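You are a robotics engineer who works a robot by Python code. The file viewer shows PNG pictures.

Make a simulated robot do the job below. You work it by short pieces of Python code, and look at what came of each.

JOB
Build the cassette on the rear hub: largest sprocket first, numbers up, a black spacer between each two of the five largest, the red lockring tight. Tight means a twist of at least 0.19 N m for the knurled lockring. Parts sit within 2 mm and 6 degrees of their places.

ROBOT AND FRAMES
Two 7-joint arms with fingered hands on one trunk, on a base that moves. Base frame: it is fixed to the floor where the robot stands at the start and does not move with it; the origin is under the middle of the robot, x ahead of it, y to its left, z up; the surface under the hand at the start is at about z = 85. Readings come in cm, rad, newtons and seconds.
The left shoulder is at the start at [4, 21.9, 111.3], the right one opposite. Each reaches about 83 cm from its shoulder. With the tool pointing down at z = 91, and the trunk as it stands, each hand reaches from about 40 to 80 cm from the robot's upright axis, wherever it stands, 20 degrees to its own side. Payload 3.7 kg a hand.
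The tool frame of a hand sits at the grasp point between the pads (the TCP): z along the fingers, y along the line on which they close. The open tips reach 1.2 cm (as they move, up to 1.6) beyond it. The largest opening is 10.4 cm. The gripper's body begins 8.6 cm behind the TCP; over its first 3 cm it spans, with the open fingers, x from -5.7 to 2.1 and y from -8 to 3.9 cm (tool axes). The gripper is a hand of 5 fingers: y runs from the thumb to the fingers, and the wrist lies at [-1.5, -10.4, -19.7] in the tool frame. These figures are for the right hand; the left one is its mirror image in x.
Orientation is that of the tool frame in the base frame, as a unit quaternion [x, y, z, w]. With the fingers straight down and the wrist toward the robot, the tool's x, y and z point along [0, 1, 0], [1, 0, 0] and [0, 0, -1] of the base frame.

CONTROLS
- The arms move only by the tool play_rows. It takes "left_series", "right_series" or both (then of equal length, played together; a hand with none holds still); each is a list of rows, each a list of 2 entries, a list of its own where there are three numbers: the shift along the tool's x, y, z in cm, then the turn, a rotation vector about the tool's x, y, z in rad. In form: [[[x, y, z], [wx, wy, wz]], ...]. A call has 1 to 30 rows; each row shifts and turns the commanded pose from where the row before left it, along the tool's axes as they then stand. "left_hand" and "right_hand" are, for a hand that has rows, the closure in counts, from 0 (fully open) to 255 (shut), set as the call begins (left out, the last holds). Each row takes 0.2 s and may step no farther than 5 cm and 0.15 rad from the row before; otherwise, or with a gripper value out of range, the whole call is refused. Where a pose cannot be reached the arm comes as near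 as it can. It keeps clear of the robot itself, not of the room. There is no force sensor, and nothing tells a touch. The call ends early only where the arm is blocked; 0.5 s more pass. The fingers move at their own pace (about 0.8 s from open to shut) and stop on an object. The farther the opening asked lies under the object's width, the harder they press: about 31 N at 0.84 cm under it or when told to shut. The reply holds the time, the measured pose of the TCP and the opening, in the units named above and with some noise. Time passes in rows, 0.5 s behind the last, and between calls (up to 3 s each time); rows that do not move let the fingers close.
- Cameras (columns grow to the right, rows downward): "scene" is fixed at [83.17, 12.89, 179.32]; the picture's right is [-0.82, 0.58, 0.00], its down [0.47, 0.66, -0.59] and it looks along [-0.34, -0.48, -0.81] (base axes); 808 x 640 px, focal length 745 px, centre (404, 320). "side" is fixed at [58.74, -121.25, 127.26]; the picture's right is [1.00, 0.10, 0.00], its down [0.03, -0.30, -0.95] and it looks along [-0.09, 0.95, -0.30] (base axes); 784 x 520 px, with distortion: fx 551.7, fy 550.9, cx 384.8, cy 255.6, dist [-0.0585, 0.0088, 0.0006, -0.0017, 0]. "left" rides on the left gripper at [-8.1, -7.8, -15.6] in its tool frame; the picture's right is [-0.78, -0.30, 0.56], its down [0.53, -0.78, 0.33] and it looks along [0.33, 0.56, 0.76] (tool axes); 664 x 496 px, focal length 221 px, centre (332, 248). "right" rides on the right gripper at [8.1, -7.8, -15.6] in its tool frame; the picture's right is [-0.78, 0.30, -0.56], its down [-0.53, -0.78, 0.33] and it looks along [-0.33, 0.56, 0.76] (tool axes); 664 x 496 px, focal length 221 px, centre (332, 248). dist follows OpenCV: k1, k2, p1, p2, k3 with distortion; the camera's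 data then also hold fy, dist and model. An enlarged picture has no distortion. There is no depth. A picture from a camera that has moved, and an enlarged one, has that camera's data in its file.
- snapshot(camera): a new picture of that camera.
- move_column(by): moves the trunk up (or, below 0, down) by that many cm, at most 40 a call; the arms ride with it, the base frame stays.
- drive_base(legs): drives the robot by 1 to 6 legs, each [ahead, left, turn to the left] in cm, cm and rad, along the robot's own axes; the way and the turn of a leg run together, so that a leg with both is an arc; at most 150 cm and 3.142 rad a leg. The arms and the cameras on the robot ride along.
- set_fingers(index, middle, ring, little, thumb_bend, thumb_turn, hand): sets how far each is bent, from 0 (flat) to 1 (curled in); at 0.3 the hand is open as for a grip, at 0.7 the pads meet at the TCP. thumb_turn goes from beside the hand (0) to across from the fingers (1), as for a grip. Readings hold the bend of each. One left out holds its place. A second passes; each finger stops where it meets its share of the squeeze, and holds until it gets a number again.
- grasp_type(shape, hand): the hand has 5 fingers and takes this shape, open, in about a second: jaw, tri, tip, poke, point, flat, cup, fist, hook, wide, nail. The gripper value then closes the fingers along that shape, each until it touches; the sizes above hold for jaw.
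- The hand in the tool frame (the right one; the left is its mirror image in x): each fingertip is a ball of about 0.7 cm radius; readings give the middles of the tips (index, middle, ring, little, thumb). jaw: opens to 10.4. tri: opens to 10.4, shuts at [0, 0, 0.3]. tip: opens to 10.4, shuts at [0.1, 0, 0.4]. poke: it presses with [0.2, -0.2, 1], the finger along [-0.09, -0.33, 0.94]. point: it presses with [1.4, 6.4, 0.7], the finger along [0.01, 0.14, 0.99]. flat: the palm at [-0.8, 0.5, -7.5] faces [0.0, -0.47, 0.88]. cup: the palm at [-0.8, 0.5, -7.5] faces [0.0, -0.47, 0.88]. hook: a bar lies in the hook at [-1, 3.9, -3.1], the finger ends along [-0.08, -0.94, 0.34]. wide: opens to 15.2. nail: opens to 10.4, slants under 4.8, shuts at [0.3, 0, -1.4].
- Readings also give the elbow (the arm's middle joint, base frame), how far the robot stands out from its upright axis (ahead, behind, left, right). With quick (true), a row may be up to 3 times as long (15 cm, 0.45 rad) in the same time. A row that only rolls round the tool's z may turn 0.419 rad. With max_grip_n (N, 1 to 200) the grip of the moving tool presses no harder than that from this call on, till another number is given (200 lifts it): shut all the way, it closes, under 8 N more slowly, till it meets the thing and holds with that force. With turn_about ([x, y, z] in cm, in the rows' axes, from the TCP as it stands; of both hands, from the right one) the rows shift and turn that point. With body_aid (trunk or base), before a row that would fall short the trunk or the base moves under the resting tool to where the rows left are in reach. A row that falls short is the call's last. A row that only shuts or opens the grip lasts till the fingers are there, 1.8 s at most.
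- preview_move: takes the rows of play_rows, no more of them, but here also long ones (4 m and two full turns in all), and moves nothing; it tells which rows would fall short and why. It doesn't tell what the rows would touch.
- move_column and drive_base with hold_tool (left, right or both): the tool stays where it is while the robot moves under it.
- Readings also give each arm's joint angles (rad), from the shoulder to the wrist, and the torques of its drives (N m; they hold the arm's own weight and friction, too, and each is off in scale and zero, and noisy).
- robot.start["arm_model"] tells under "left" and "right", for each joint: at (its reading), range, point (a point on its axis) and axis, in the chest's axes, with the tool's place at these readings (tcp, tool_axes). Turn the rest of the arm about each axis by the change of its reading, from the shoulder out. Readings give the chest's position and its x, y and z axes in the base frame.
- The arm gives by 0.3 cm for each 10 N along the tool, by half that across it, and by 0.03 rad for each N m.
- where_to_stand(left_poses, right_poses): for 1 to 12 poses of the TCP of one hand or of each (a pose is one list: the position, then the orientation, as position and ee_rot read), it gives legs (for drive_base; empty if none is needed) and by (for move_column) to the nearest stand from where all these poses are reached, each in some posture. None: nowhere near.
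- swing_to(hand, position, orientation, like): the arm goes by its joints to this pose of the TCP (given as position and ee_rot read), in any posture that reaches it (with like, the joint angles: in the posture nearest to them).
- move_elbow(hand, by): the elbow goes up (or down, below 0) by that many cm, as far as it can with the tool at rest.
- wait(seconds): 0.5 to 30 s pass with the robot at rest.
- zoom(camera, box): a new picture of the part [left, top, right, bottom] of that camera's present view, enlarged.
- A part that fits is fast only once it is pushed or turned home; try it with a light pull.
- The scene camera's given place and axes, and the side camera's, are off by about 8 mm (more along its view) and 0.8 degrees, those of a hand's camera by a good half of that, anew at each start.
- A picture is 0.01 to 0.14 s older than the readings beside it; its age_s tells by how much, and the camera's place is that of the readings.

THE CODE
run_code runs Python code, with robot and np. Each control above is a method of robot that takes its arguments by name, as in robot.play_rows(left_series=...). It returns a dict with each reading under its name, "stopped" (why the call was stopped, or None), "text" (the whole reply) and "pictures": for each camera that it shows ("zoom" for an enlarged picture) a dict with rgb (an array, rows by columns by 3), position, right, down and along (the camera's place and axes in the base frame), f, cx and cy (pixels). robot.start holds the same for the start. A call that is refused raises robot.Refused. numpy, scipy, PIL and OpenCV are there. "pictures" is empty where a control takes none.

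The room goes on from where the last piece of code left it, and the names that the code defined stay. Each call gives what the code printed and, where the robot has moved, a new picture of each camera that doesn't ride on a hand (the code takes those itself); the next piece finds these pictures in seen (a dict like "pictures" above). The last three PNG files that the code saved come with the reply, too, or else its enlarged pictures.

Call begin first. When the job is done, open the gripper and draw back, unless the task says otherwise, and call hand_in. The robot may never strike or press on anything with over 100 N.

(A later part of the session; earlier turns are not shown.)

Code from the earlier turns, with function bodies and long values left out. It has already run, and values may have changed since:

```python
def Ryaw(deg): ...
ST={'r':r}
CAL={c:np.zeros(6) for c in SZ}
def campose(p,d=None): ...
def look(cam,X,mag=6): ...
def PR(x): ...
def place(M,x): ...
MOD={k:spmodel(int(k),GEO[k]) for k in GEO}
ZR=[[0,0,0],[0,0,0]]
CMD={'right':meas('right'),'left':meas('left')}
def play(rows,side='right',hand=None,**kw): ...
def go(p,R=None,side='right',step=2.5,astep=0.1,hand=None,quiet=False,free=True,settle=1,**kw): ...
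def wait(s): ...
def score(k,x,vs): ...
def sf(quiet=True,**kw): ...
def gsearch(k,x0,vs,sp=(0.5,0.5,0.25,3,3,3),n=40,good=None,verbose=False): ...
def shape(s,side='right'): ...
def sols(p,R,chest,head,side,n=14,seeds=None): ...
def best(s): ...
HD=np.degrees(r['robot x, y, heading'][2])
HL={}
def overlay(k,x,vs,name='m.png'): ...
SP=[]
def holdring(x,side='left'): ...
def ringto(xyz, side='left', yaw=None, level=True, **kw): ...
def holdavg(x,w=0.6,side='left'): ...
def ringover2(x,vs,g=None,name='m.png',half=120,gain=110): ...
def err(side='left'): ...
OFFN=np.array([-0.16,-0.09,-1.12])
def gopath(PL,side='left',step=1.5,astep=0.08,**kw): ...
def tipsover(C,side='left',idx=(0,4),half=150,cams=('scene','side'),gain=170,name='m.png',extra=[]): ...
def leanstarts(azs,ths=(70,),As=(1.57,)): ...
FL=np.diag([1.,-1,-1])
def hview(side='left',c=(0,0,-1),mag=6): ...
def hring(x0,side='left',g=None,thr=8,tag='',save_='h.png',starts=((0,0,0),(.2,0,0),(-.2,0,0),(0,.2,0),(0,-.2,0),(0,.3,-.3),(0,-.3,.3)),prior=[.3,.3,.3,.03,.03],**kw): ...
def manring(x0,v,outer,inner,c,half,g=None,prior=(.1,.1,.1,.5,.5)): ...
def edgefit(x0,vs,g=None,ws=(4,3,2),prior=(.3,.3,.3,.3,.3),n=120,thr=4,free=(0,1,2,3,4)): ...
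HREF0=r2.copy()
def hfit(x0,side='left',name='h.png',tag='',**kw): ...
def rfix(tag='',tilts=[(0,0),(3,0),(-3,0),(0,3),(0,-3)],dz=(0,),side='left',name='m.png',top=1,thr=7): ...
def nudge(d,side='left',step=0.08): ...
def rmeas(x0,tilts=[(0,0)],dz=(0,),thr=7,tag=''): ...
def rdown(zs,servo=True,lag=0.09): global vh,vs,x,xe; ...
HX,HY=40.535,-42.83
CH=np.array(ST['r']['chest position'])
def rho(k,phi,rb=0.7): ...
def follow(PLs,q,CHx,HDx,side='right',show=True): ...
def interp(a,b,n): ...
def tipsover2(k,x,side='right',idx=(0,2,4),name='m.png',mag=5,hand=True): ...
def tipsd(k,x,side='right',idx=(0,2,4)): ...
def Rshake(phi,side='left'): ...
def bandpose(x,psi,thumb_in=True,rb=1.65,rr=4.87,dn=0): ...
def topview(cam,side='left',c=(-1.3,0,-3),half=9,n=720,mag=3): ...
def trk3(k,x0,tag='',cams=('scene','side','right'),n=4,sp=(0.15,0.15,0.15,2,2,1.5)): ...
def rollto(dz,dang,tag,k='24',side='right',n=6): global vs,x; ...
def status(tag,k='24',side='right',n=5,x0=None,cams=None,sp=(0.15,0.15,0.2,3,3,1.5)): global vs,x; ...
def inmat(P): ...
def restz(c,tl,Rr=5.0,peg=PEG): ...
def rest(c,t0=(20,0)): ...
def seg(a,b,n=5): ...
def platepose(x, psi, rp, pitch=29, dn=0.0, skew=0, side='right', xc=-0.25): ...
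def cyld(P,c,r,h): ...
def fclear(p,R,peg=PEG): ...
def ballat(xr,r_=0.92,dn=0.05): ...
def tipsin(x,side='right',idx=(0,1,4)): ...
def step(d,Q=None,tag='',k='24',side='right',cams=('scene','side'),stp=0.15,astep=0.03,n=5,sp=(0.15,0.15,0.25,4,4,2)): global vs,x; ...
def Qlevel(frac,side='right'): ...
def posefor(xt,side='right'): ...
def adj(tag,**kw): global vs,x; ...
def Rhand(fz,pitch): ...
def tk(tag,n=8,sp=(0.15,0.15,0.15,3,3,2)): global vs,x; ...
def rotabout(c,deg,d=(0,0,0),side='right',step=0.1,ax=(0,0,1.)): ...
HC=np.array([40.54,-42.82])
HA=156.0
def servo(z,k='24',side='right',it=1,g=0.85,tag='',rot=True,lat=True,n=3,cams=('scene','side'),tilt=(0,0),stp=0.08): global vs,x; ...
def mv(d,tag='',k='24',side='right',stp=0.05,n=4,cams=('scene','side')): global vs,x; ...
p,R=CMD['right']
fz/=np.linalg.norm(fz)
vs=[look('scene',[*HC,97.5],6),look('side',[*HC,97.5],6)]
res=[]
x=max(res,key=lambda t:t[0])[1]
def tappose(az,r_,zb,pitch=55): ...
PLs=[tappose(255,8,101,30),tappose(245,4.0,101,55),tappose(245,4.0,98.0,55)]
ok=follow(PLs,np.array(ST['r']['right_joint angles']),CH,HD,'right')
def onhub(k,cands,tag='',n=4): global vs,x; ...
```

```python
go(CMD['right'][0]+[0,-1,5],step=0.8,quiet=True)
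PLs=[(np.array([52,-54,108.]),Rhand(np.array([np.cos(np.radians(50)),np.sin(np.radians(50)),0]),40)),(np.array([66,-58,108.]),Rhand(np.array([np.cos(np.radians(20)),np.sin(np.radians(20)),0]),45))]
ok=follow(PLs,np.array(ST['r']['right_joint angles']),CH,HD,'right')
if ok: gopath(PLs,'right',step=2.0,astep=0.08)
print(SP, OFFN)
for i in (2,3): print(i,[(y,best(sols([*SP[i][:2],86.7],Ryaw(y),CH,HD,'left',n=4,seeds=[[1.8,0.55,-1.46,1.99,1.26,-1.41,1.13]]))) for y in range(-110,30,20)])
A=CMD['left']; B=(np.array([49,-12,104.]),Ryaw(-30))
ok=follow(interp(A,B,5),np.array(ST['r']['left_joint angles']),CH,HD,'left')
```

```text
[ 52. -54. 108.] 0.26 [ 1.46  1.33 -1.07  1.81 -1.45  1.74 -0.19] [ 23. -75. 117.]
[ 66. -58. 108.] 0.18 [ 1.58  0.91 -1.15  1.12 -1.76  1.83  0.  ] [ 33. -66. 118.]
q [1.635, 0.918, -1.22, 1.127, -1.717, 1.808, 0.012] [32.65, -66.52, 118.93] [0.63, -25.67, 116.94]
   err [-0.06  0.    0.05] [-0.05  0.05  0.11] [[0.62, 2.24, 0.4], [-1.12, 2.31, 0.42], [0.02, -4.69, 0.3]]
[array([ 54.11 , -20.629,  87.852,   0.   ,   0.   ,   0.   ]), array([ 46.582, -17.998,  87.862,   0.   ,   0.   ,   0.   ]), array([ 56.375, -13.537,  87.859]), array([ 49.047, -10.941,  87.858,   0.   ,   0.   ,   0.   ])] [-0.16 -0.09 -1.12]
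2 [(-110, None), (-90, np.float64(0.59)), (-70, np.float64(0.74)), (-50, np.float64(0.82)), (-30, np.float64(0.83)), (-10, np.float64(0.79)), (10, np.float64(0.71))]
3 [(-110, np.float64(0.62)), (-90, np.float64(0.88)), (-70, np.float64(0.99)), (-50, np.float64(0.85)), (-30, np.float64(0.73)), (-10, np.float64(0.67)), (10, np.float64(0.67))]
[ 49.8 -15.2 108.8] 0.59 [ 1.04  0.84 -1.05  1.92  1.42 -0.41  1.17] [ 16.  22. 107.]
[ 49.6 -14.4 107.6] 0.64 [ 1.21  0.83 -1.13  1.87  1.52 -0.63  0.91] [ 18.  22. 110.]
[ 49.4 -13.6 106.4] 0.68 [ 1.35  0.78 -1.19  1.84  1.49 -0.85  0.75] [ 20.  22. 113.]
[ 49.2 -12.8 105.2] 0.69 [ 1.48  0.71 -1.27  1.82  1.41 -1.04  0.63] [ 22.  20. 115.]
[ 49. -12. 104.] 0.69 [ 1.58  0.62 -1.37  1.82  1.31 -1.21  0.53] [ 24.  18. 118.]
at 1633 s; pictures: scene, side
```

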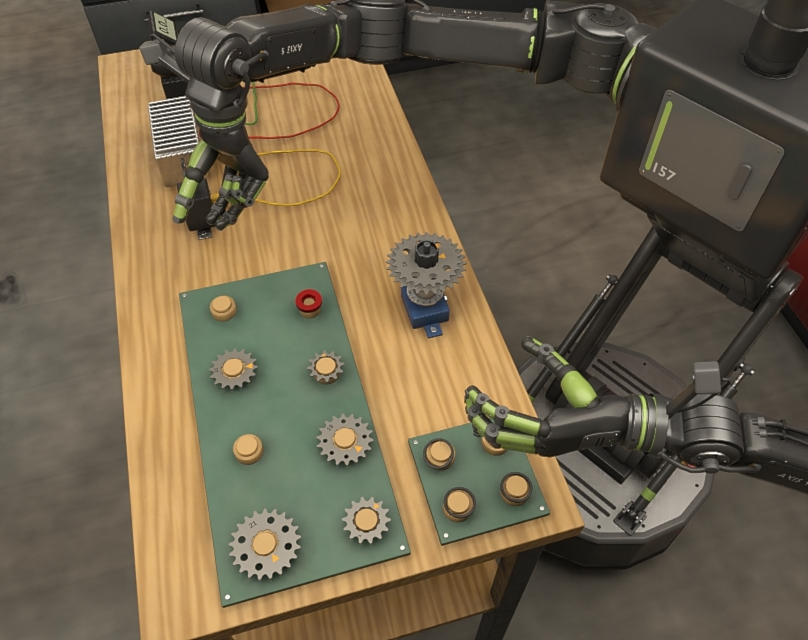

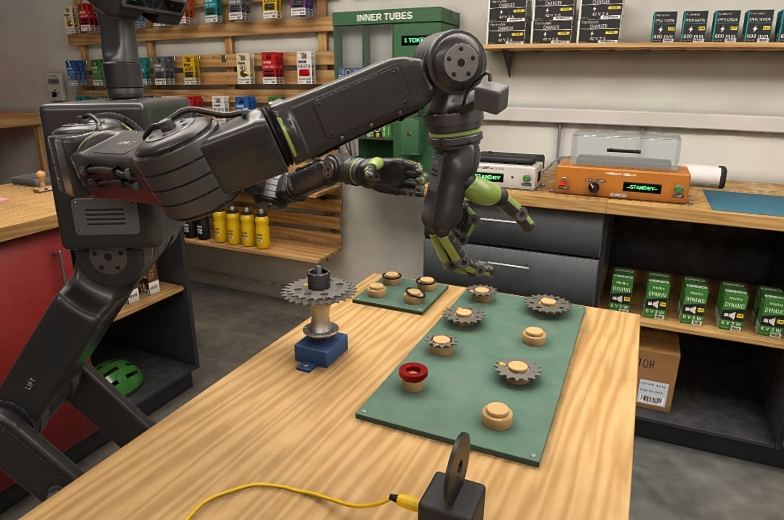

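```python
xs,vs=rmeas(np.r_[SP[3][:3],0,0,0]); print(xs)
gopath(interp(A,B,3),'left',step=2.0,astep=0.09)
shape('nail','left'); play([ZR]*3,'left',140,max_grip_n=200); print(ST['r']['left_width'],ST['r']['left_fingertips'])
Rs=Ryaw(-58); ps_=np.r_[xs[:2],87.87]-Rs@OFFN
go(ps_+[0,0,6],Rs,side='left',step=2,astep=0.08)
go(ps_+[0,0,1.2],Rs,side='left',step=0.7)
wait(0.5); err('left')
tipsover(xs[:3])
```

```text
off [ 8.512 31.892] z 87.86 tilt [ 0.1 -0.1] [179, 93]
[ 49.047 -10.938  87.86    0.093  -0.077   0.   ]
q [1.513, 0.613, -1.281, 1.827, 1.272, -1.265, 0.52] [24.25, 17.89, 116.67] [0.7, -25.74, 117.41]
   err [ 0.11 -0.1   0.14] [0.07 0.04 0.11] [[-0.61, 4.53, 0.46], [1.02, 4.56, 0.45], [0.02, -4.74, 0.29]]
4.76 [[-0.12, 3.02, -1.39], [0.95, -0.38, -4.68], [2.53, -0.73, -5.43], [3.7, -0.82, -6.24], [-0.15, -3.07, -1.39]]
go left [ 49.231 -10.93   92.75 ] yaw -58.0 err [ 0.03  0.11 -0.01] [-0.14  0.08 -0.2 ] q [ 1.26  0.64 -1.29  1.65  1.49 -1.04 -0.26]
go left [ 49.231 -10.93   87.95 ] yaw -58.0 err [-0.04 -0.09 -0.08] [-0.14  0.08 -0.06] q [ 1.2   0.63 -1.34  1.61  1.45 -0.96 -0.3 ]
   err [-0.02 -0.07 -0.05] [-0.1   0.06 -0.04] [[-0.12, 3.02, -1.39], [0.95, -0.38, -4.68], [-0.15, -3.07, -1.39]]
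at 1646 s; pictures: scene, side, m.png
```

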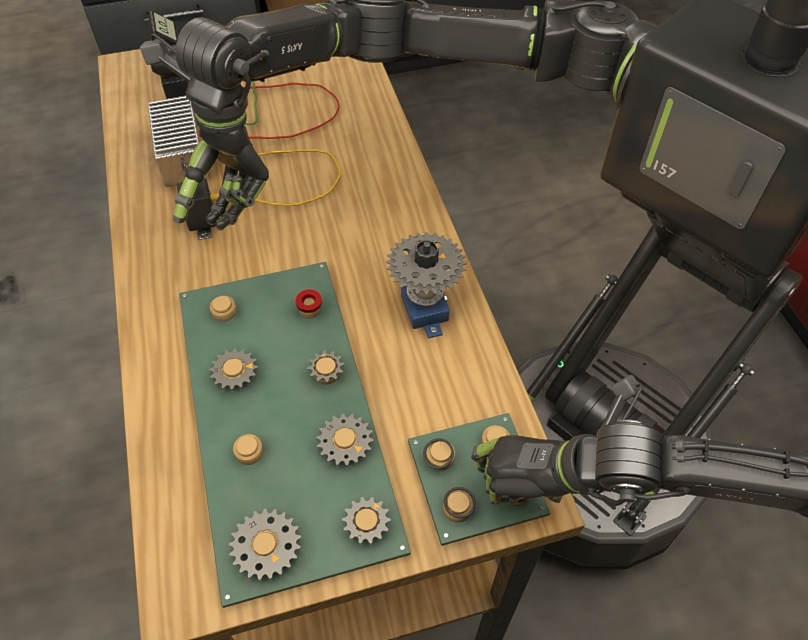

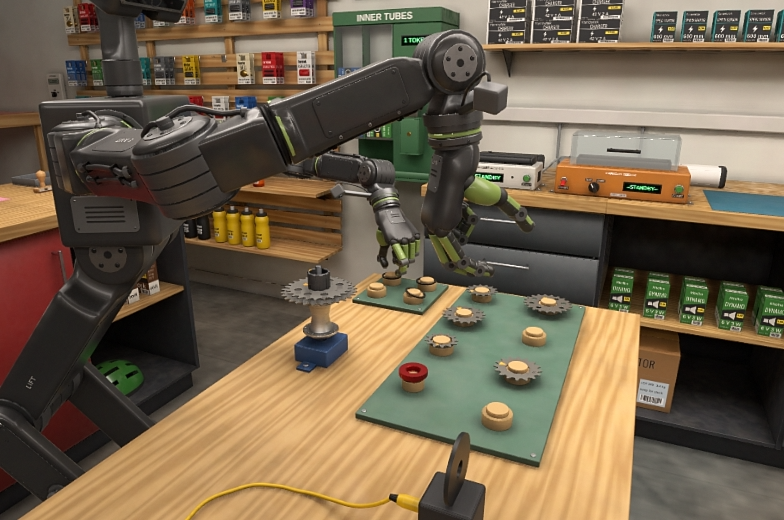

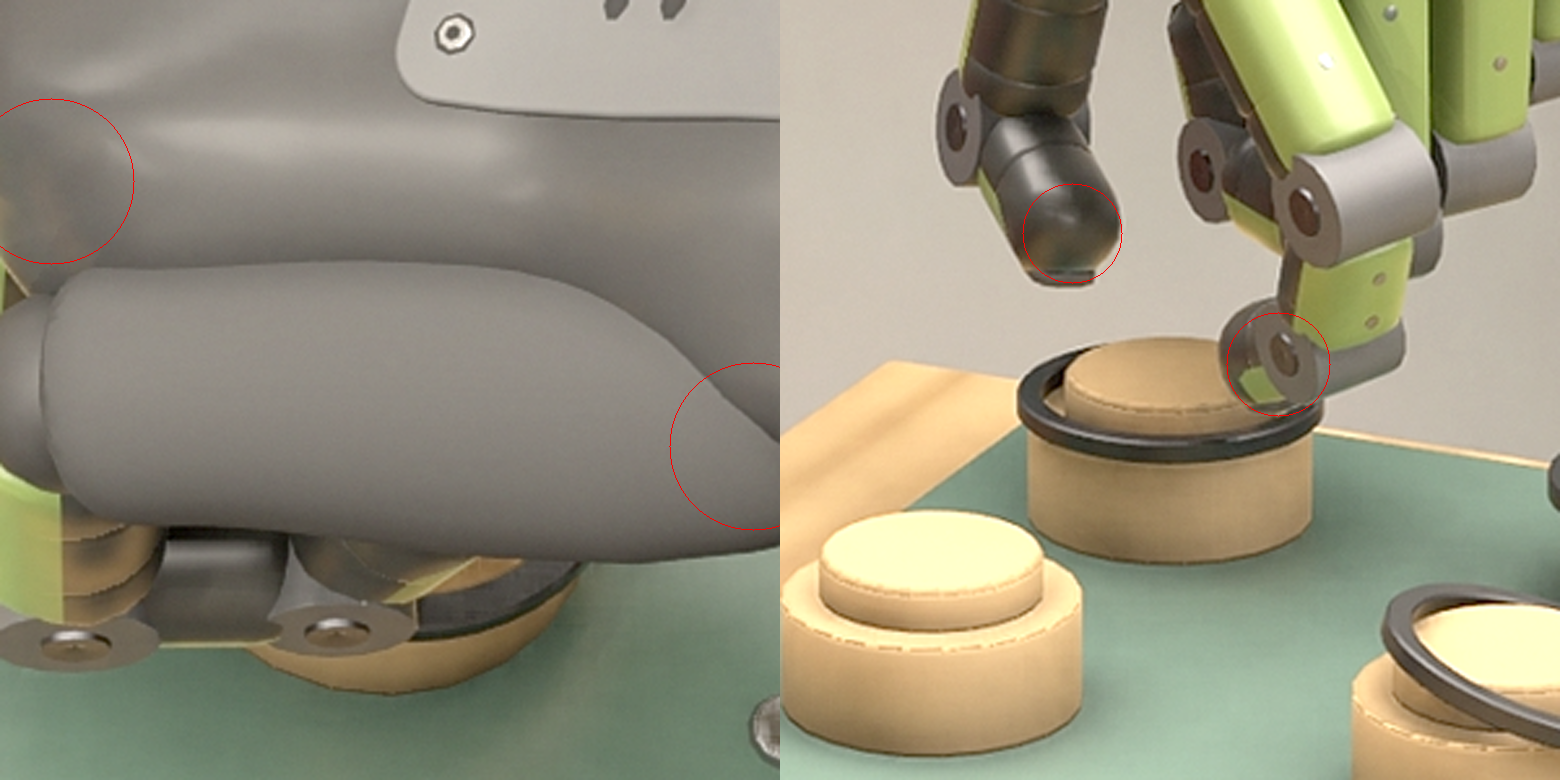

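```python
x0=HREF0.copy(); x0[:3]+=FL@np.array([0,0,1.2])
xe,vh=hfit(x0,tag='up',name='a.png')
d=FL@(xe[:3]-HREF0[:3]); ray=np.array([.43,.41,.8]); d2=d-ray*(d[2]-1.2)/0.8; print('lateral error in tool',d2)
go(CMD['left'][0]+[0,0,-1.2],side='left',step=0.25,quiet=True,free=False); wait(0.5); err('left')
xe,vh=hfit(HREF0.copy(),tag='down',name='h.png')
d=FL@(xe[:3]-HREF0[:3]); d2=d-ray*(d[2])/0.8; print('lateral error in tool',d2)
tipsover(xs[:3],cams=('side',))
```

```text
up hand diff [ 0.11 -0.01  1.34] tilt [ 3.4 -2. ] [101]
lateral error in tool [ 0.038 -0.086  1.2  ]
   err [-0.04 -0.05 -0.01] [-0.24  0.13 -0.04] [[-0.12, 3.02, -1.39], [0.95, -0.38, -4.68], [-0.15, -3.07, -1.39]]
down hand diff [-0.06 -0.2  -0.13] tilt [ 0.2 -0.7] [156]
lateral error in tool [ 0.013 -0.133  0.   ]
at 1648 s; pictures: scene, side, a.png, h.png, m.png
```

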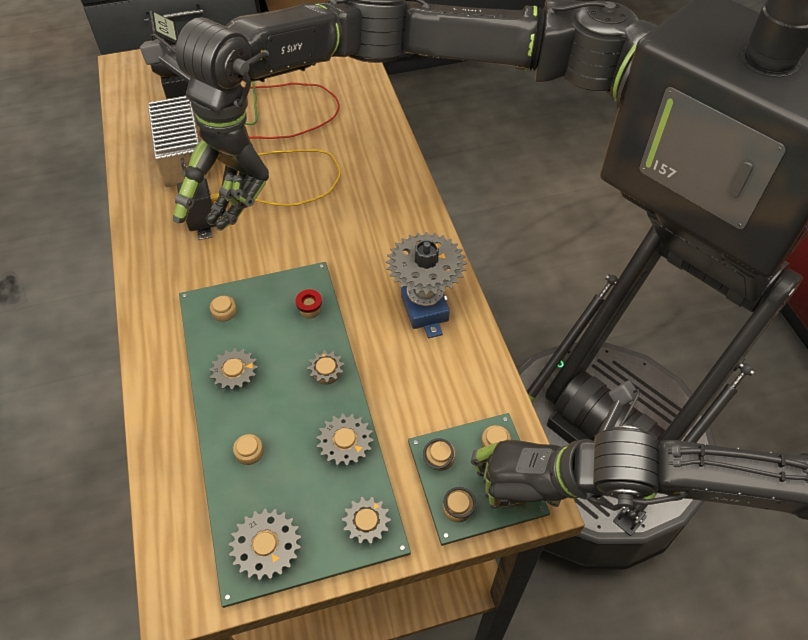

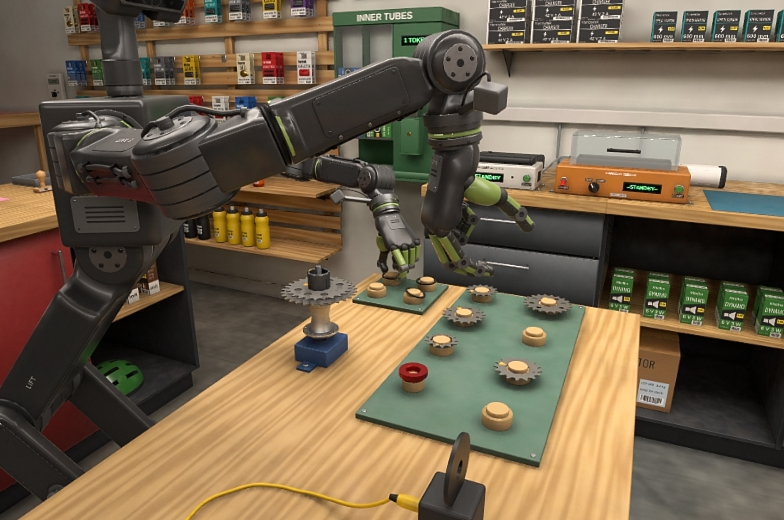

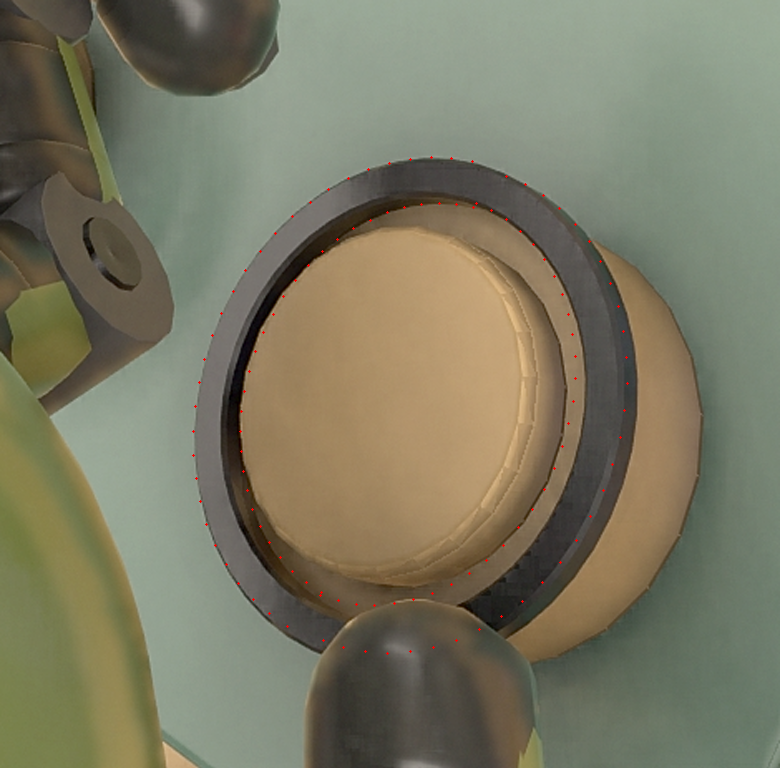

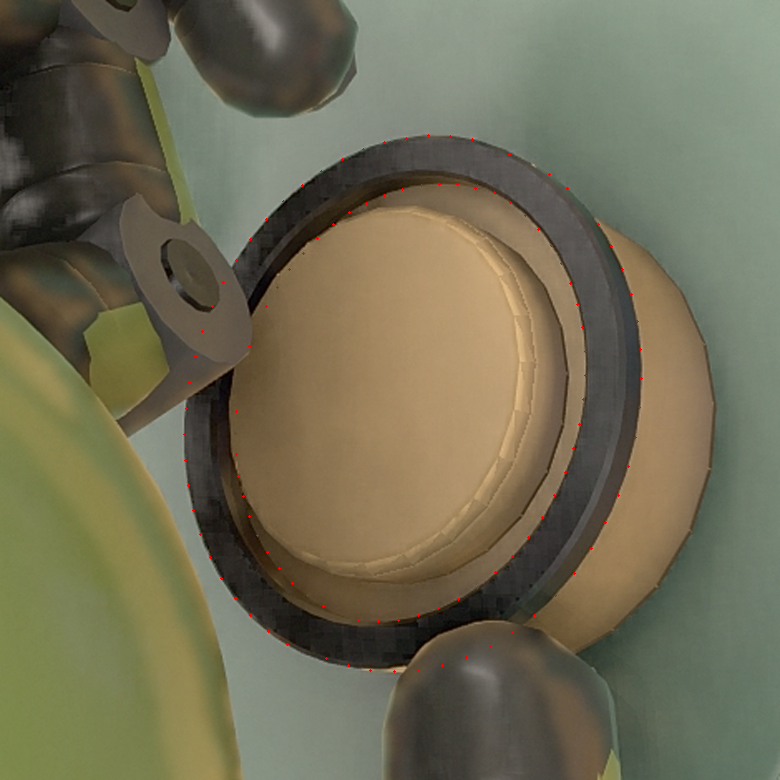

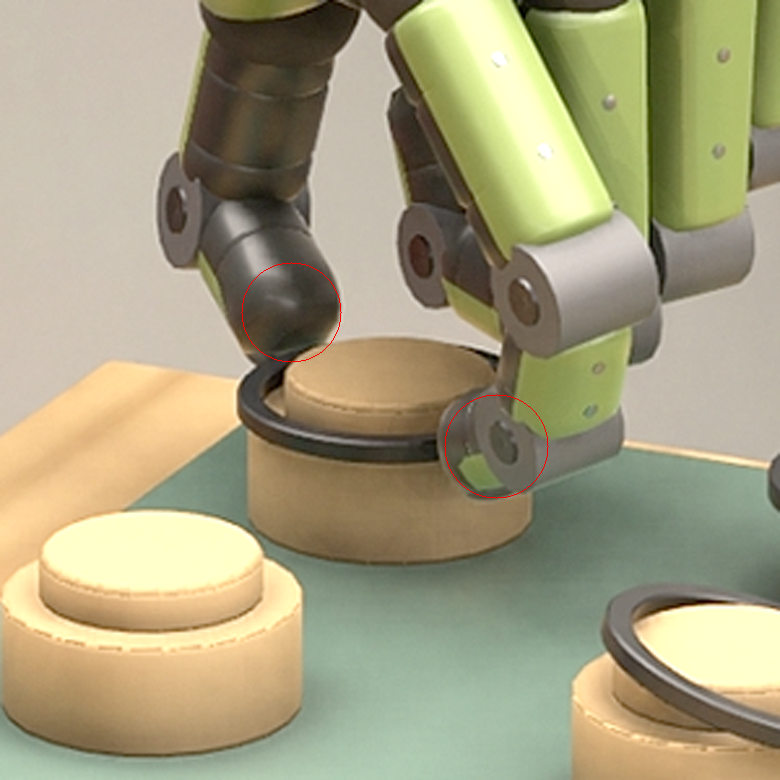

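```python
nudge(-0.1*Rs[:,1],'left')
play([ZR]*6,'left',255,max_grip_n=5); print(ST['r']['left_width']); err('left')
xe,vh=hfit(HREF0.copy(),tag='closed',name=None)
go(CMD['left'][0]+[0,0,0.9],side='left',step=0.2,quiet=True,free=False); print(ST['r']['left_width'])
xe,vh=hfit(xe,tag='lift',name='h.png')
tipsover(xs[:3]+[0,0,0.5],cams=('side',))
```

```text
3.47
   err [-0.02 -0.07 -0.05] [-0.24  0.13 -0.04] [[-0.19, 2.43, -1.43], [0.82, -0.29, -5.69], [-0.2, -2.68, -1.4]]
closed hand diff [-0.15 -0.08 -0.1 ] tilt [ 0.1 -0.7] [147]
3.48
lift hand diff [-0.16 -0.09 -0.07] tilt [ 0.7 -7.7] [155]
at 1653 s; pictures: scene, side, h.png, m.png
```

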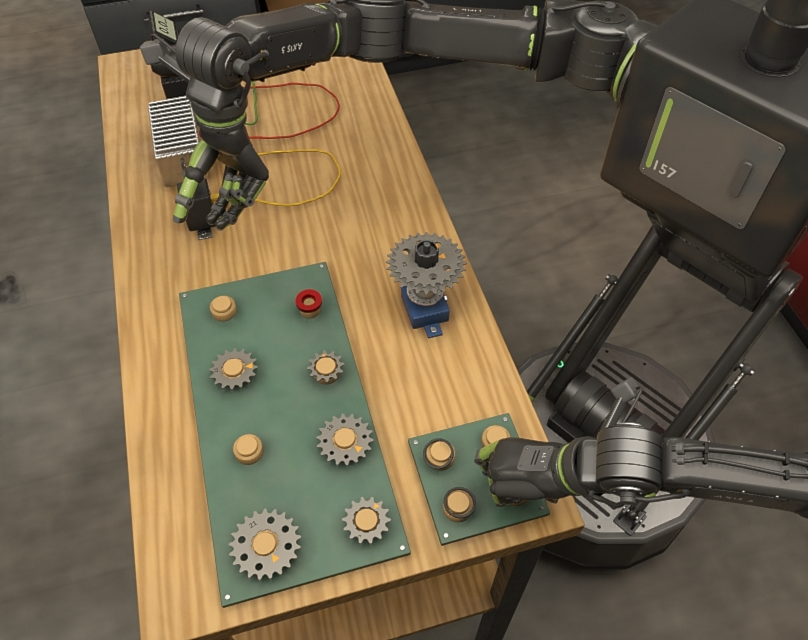

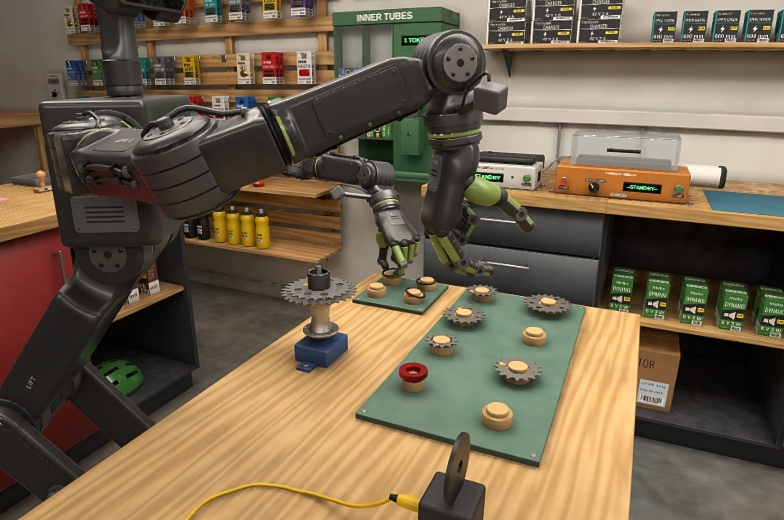

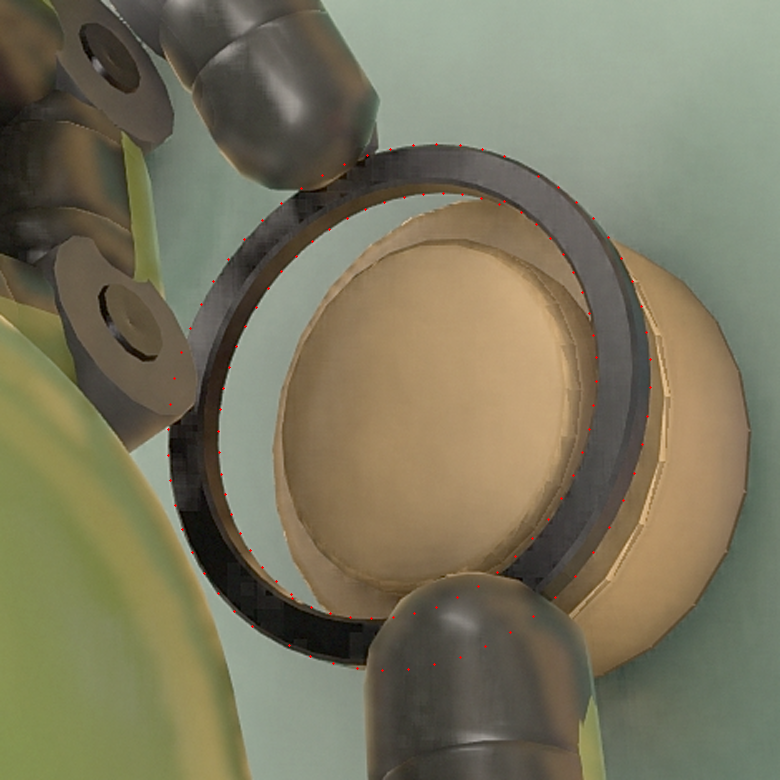

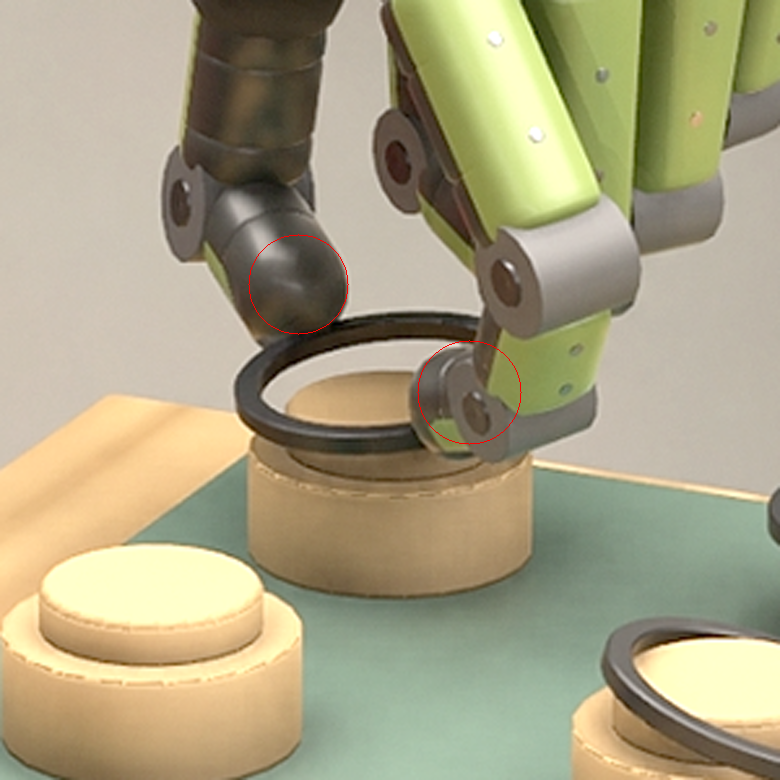

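```python
wait(2); xe,vh=hfit(xe,tag='wait',name=None)
go(CMD['left'][0]+[0,0,2],side='left',step=0.4,quiet=True,free=False); xe,vh=hfit(xe,tag='up',name=None)
def hl_from_hand(xe,side='left'):
    Rd=PR(np.r_[xe[:5],0])[1]; HL[side]=(OFFN+FL@(xe[:3]-HREF0[:3])*0.5,FL@Rd)
print(FL)
if abs(xe[4])<15:
    go([49,-22,98],Ryaw(-50),side='left',step=1.0,astep=0.05,quiet=True); xe,vh=hfit(xe,tag='mid',name=None)
    go([47,-38,102],Ryaw(-40),side='left',step=1.0,astep=0.05); xe,vh=hfit(xe,tag='near',name='h.png')
    hl_from_hand(xe); x,vs=rfix('near',tilts=[(0,0),(4,0),(-4,0),(0,4),(0,-4)],dz=(0,0.15))
```

```text
wait hand diff [-0.15 -0.01 -0.08] tilt [ 3.2 -8.7] [145]
up hand diff [-0.15 -0.01 -0.08] tilt [ 3.1 -8.6] [163]
[[ 1.  0.  0.]
 [ 0. -1.  0.]
 [ 0.  0. -1.]]
mid hand diff [-0.12 -0.1  -0.02] tilt [ 1.4 -9.3] [166]
go left [ 47. -38. 102.] yaw -40.0 err [-0.21  0.14 -0.12] [ 0.06  0.15 -0.1 ] q [ 1.57 -0.06 -1.42  1.5   1.14 -1.22  0.73]
near hand diff [-0.12 -0.09 -0.02] tilt [ 1.7 -9.5] [152]
near pred [ 46.69 -38.04 103.1    8.34  -4.75]     [65, 122] [ 46.8  -37.94 102.88   7.78  -4.14]
at 1665 s; pictures: scene, side, h.png, m.png
```

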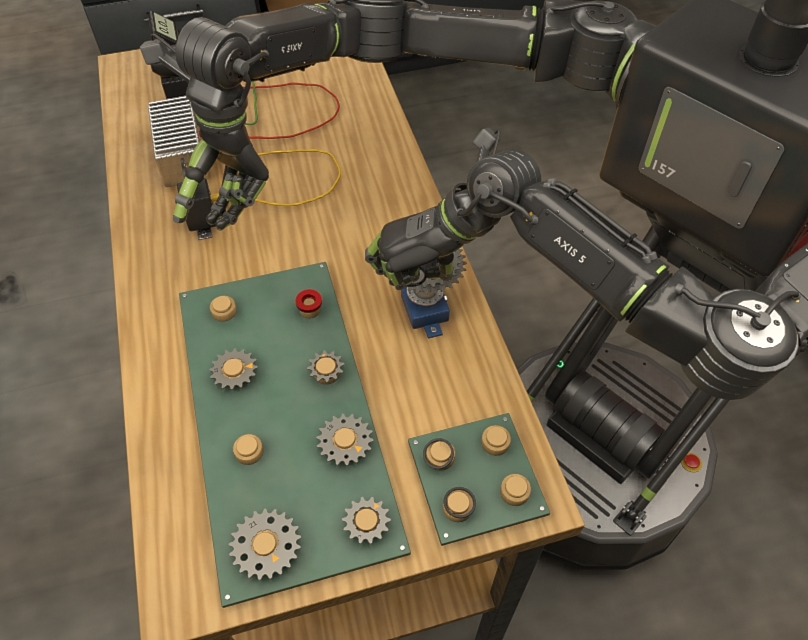

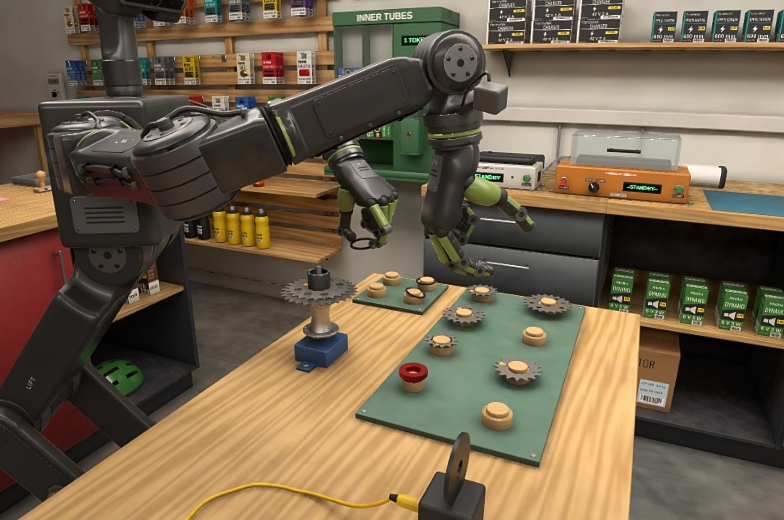

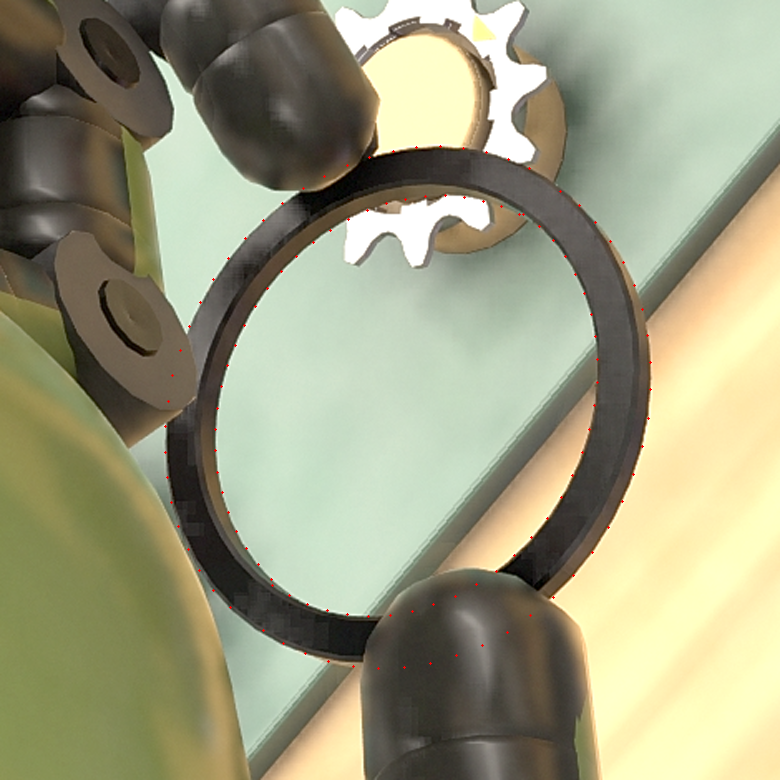

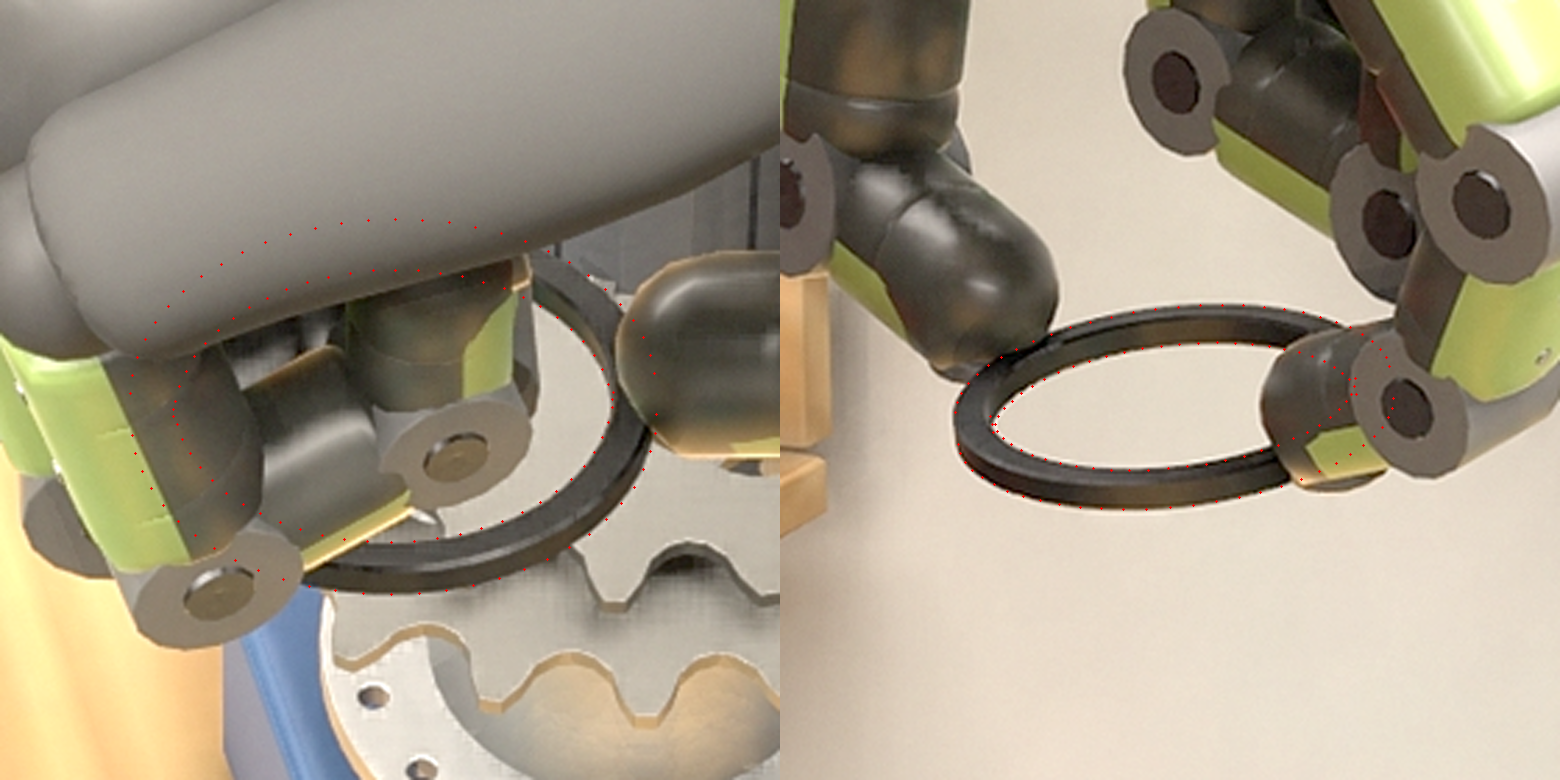

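```python
holdring(x)
ringto([44,-40.5,102.3],step=0.6,astep=0.03); x,vs=rfix('lev',name=None); holdavg(x); xe,vh=hfit(xe,name=None)
ringto([HX,HY,101.6],step=0.5,astep=0.03); x,vs=rfix('over',name=None); holdavg(x); xe,vh=hfit(xe,name=None)
ringto([HX,HY,100.3],step=0.2,astep=0.02); x,vs=rfix('low'); xe,vh=hfit(xe)
print(ST['r']['left_joint angles'],ST['r']['left_elbow'])
```

```text
lev pred [ 44.01 -40.47 102.28  -0.07  -0.08]     [13, 97] [ 43.95 -40.52 102.27   0.11   0.58]
 hand diff [-0.12 -0.07 -0.03] tilt [ 2.1 -9.1] [151]
over pred [ 40.55 -42.86 101.56  -0.05   0.05]     [24, 97] [ 40.69 -42.88 101.61   0.9    0.66]
 hand diff [-0.06 -0.03 -0.07] tilt [ 2.7 -9.6] [142]
low pred [ 40.5  -42.83 100.31  -0.03  -0.02]     [25, 81] [ 40.58 -42.82 100.35  -0.09  -0.14]
 hand diff [-0.07 -0.04 -0.05] tilt [ 2.5 -9.4] [136]
[1.573, -0.089, -1.557, 1.655, 1.075, -1.051, 1.049] [32.36, -2.53, 117.8]
at 1671 s; pictures: scene, side, m.png, h.png
```

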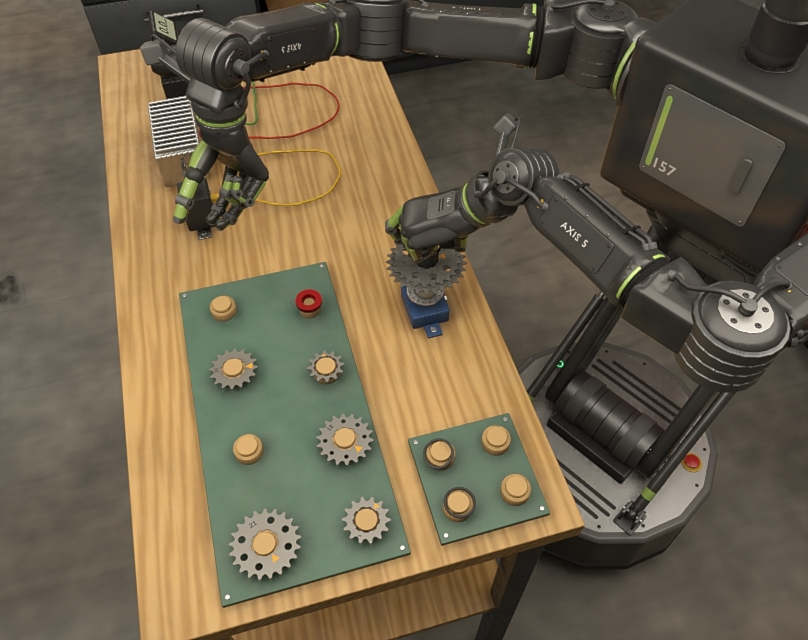

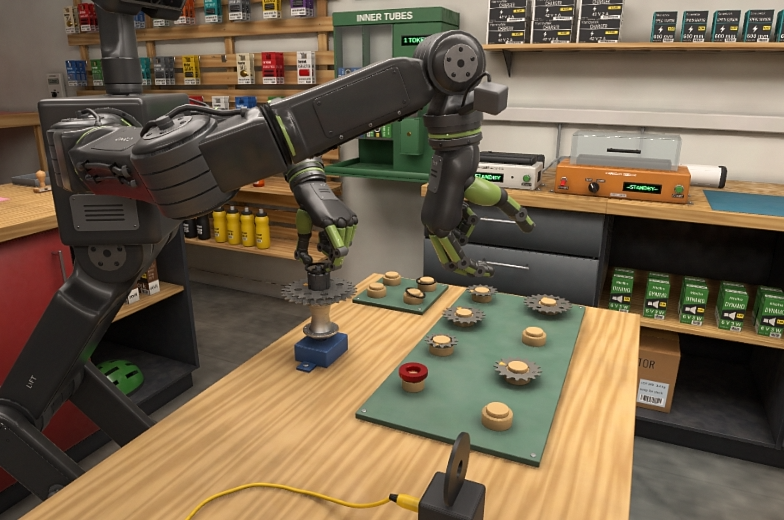

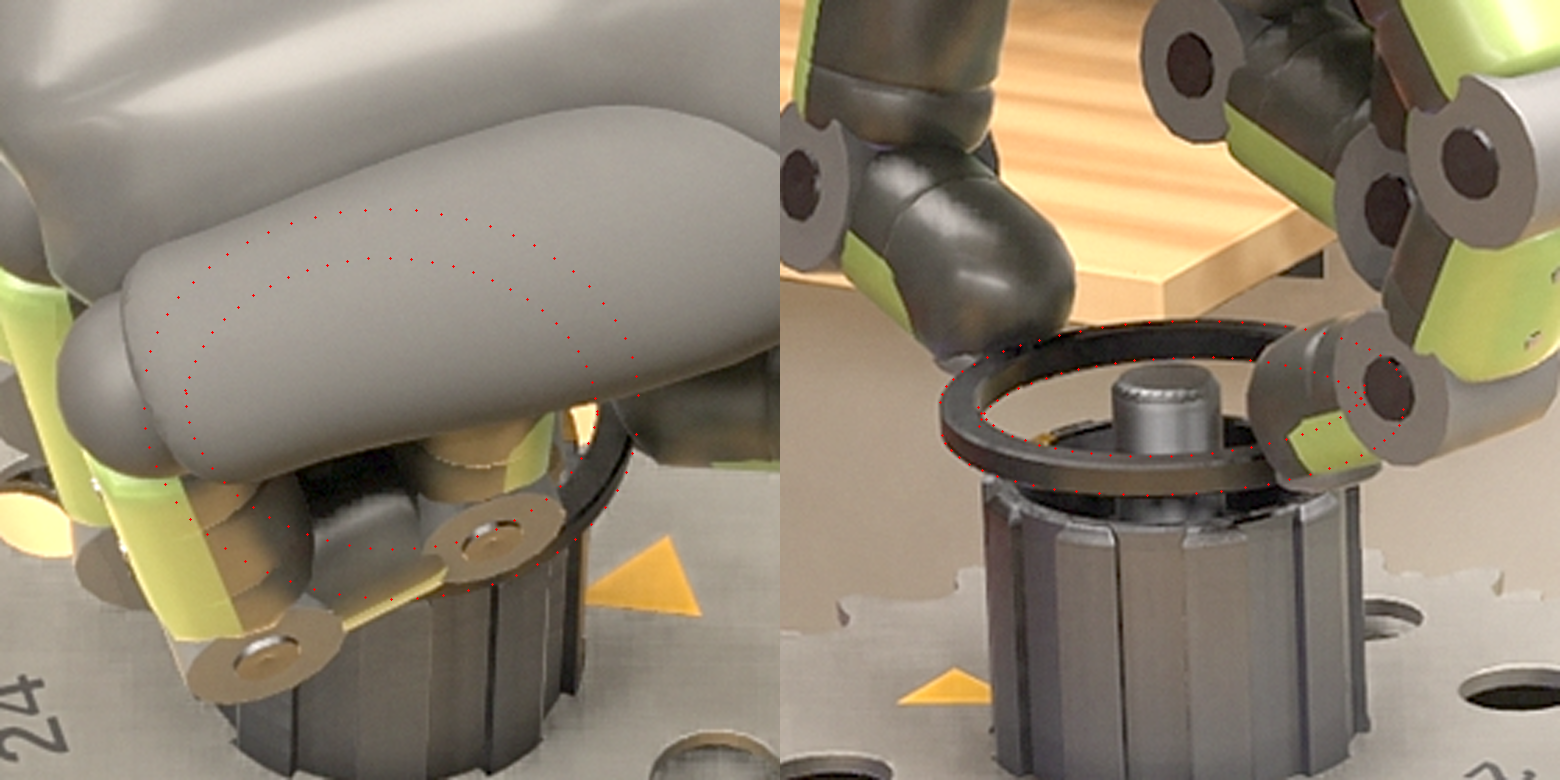

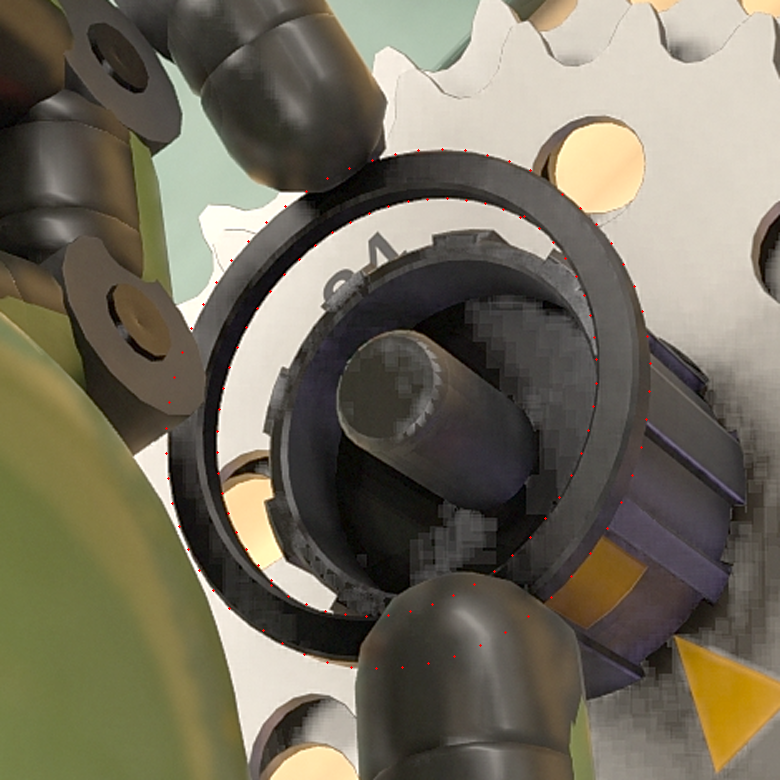

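```python
XH={'28':np.array([40.545,-42.812,96.51,0,0,156.5]),'24':np.array([40.54,-42.83,97.03,0.0,0.0,155.62])}
def applyT(v,T):
    o,R=campose(v); Q,t=T; R2=Q@R; w={k_:v[k_] for k_ in ('rgb','f','cx','cy')}
    w.update(position=Q@o+t,right=R2[:,0],down=R2[:,1],along=R2[:,2],cam='tool'); return w
def recal(side,ks,mag=2.0,show=None,n=6):
    v=look(side,XH[ks[0]][:3],mag); k=ks[0]; xt=XH[k]
    P=[place(MOD[k_],XH[k_]) for k_ in ks]; M0=[np.concatenate([p_[i] for p_ in P]) for i in range(4)]
    t0,R0_=PR(xt); Ml=((M0[0]-t0)@R0_,M0[1]@R0_,M0[2]@R0_,M0[3]); MOD['stack']=Ml
    xf=gsearch('stack',xt,[v],sp=(0.15,0.15,0.15,0.5,0.5,0.5),n=n)
    t1,R1=PR(xf); Q=R0_@R1.T; T=(Q,t0-Q@t1)
    print('   recal',np.round(xf-xt,2),'sc',score('stack',xf,[v]))
    if show: overlay('stack',xf,[v],name=show)
    return T
print(CAL.get('tool'))
T=recal('left',['24','28'],show='a.png')
T2=recal('left',['24'])
for T_ in (T,T2):
    vh2=applyT(look('left',x[:3],6),T_); vsd=look('side',x[:3],6)
    xx,inl=edgefit(x,[vh2,vsd],ws=(9,6,4,2),prior=(.3,.3,.3,.05,.05)); print(np.round(xx,3),inl)
ringover2(xx,[vh2,vsd],half=235,gain=170)
```

```text
[0. 0. 0. 0. 0. 0.]
   recal [-0.28  0.18  0.59  0.55 -0.47 -0.05] sc 483
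   recal [-0.26  0.16  0.51 -0.36 -0.41 -0.32] sc 242
[ 40.579 -42.804 100.349  -0.105  -0.196   0.   ] [134, 124]
[ 40.587 -42.844 100.371   0.107  -0.679   0.   ] [128, 111]
at 1671 s; pictures: a.png, m.png
```

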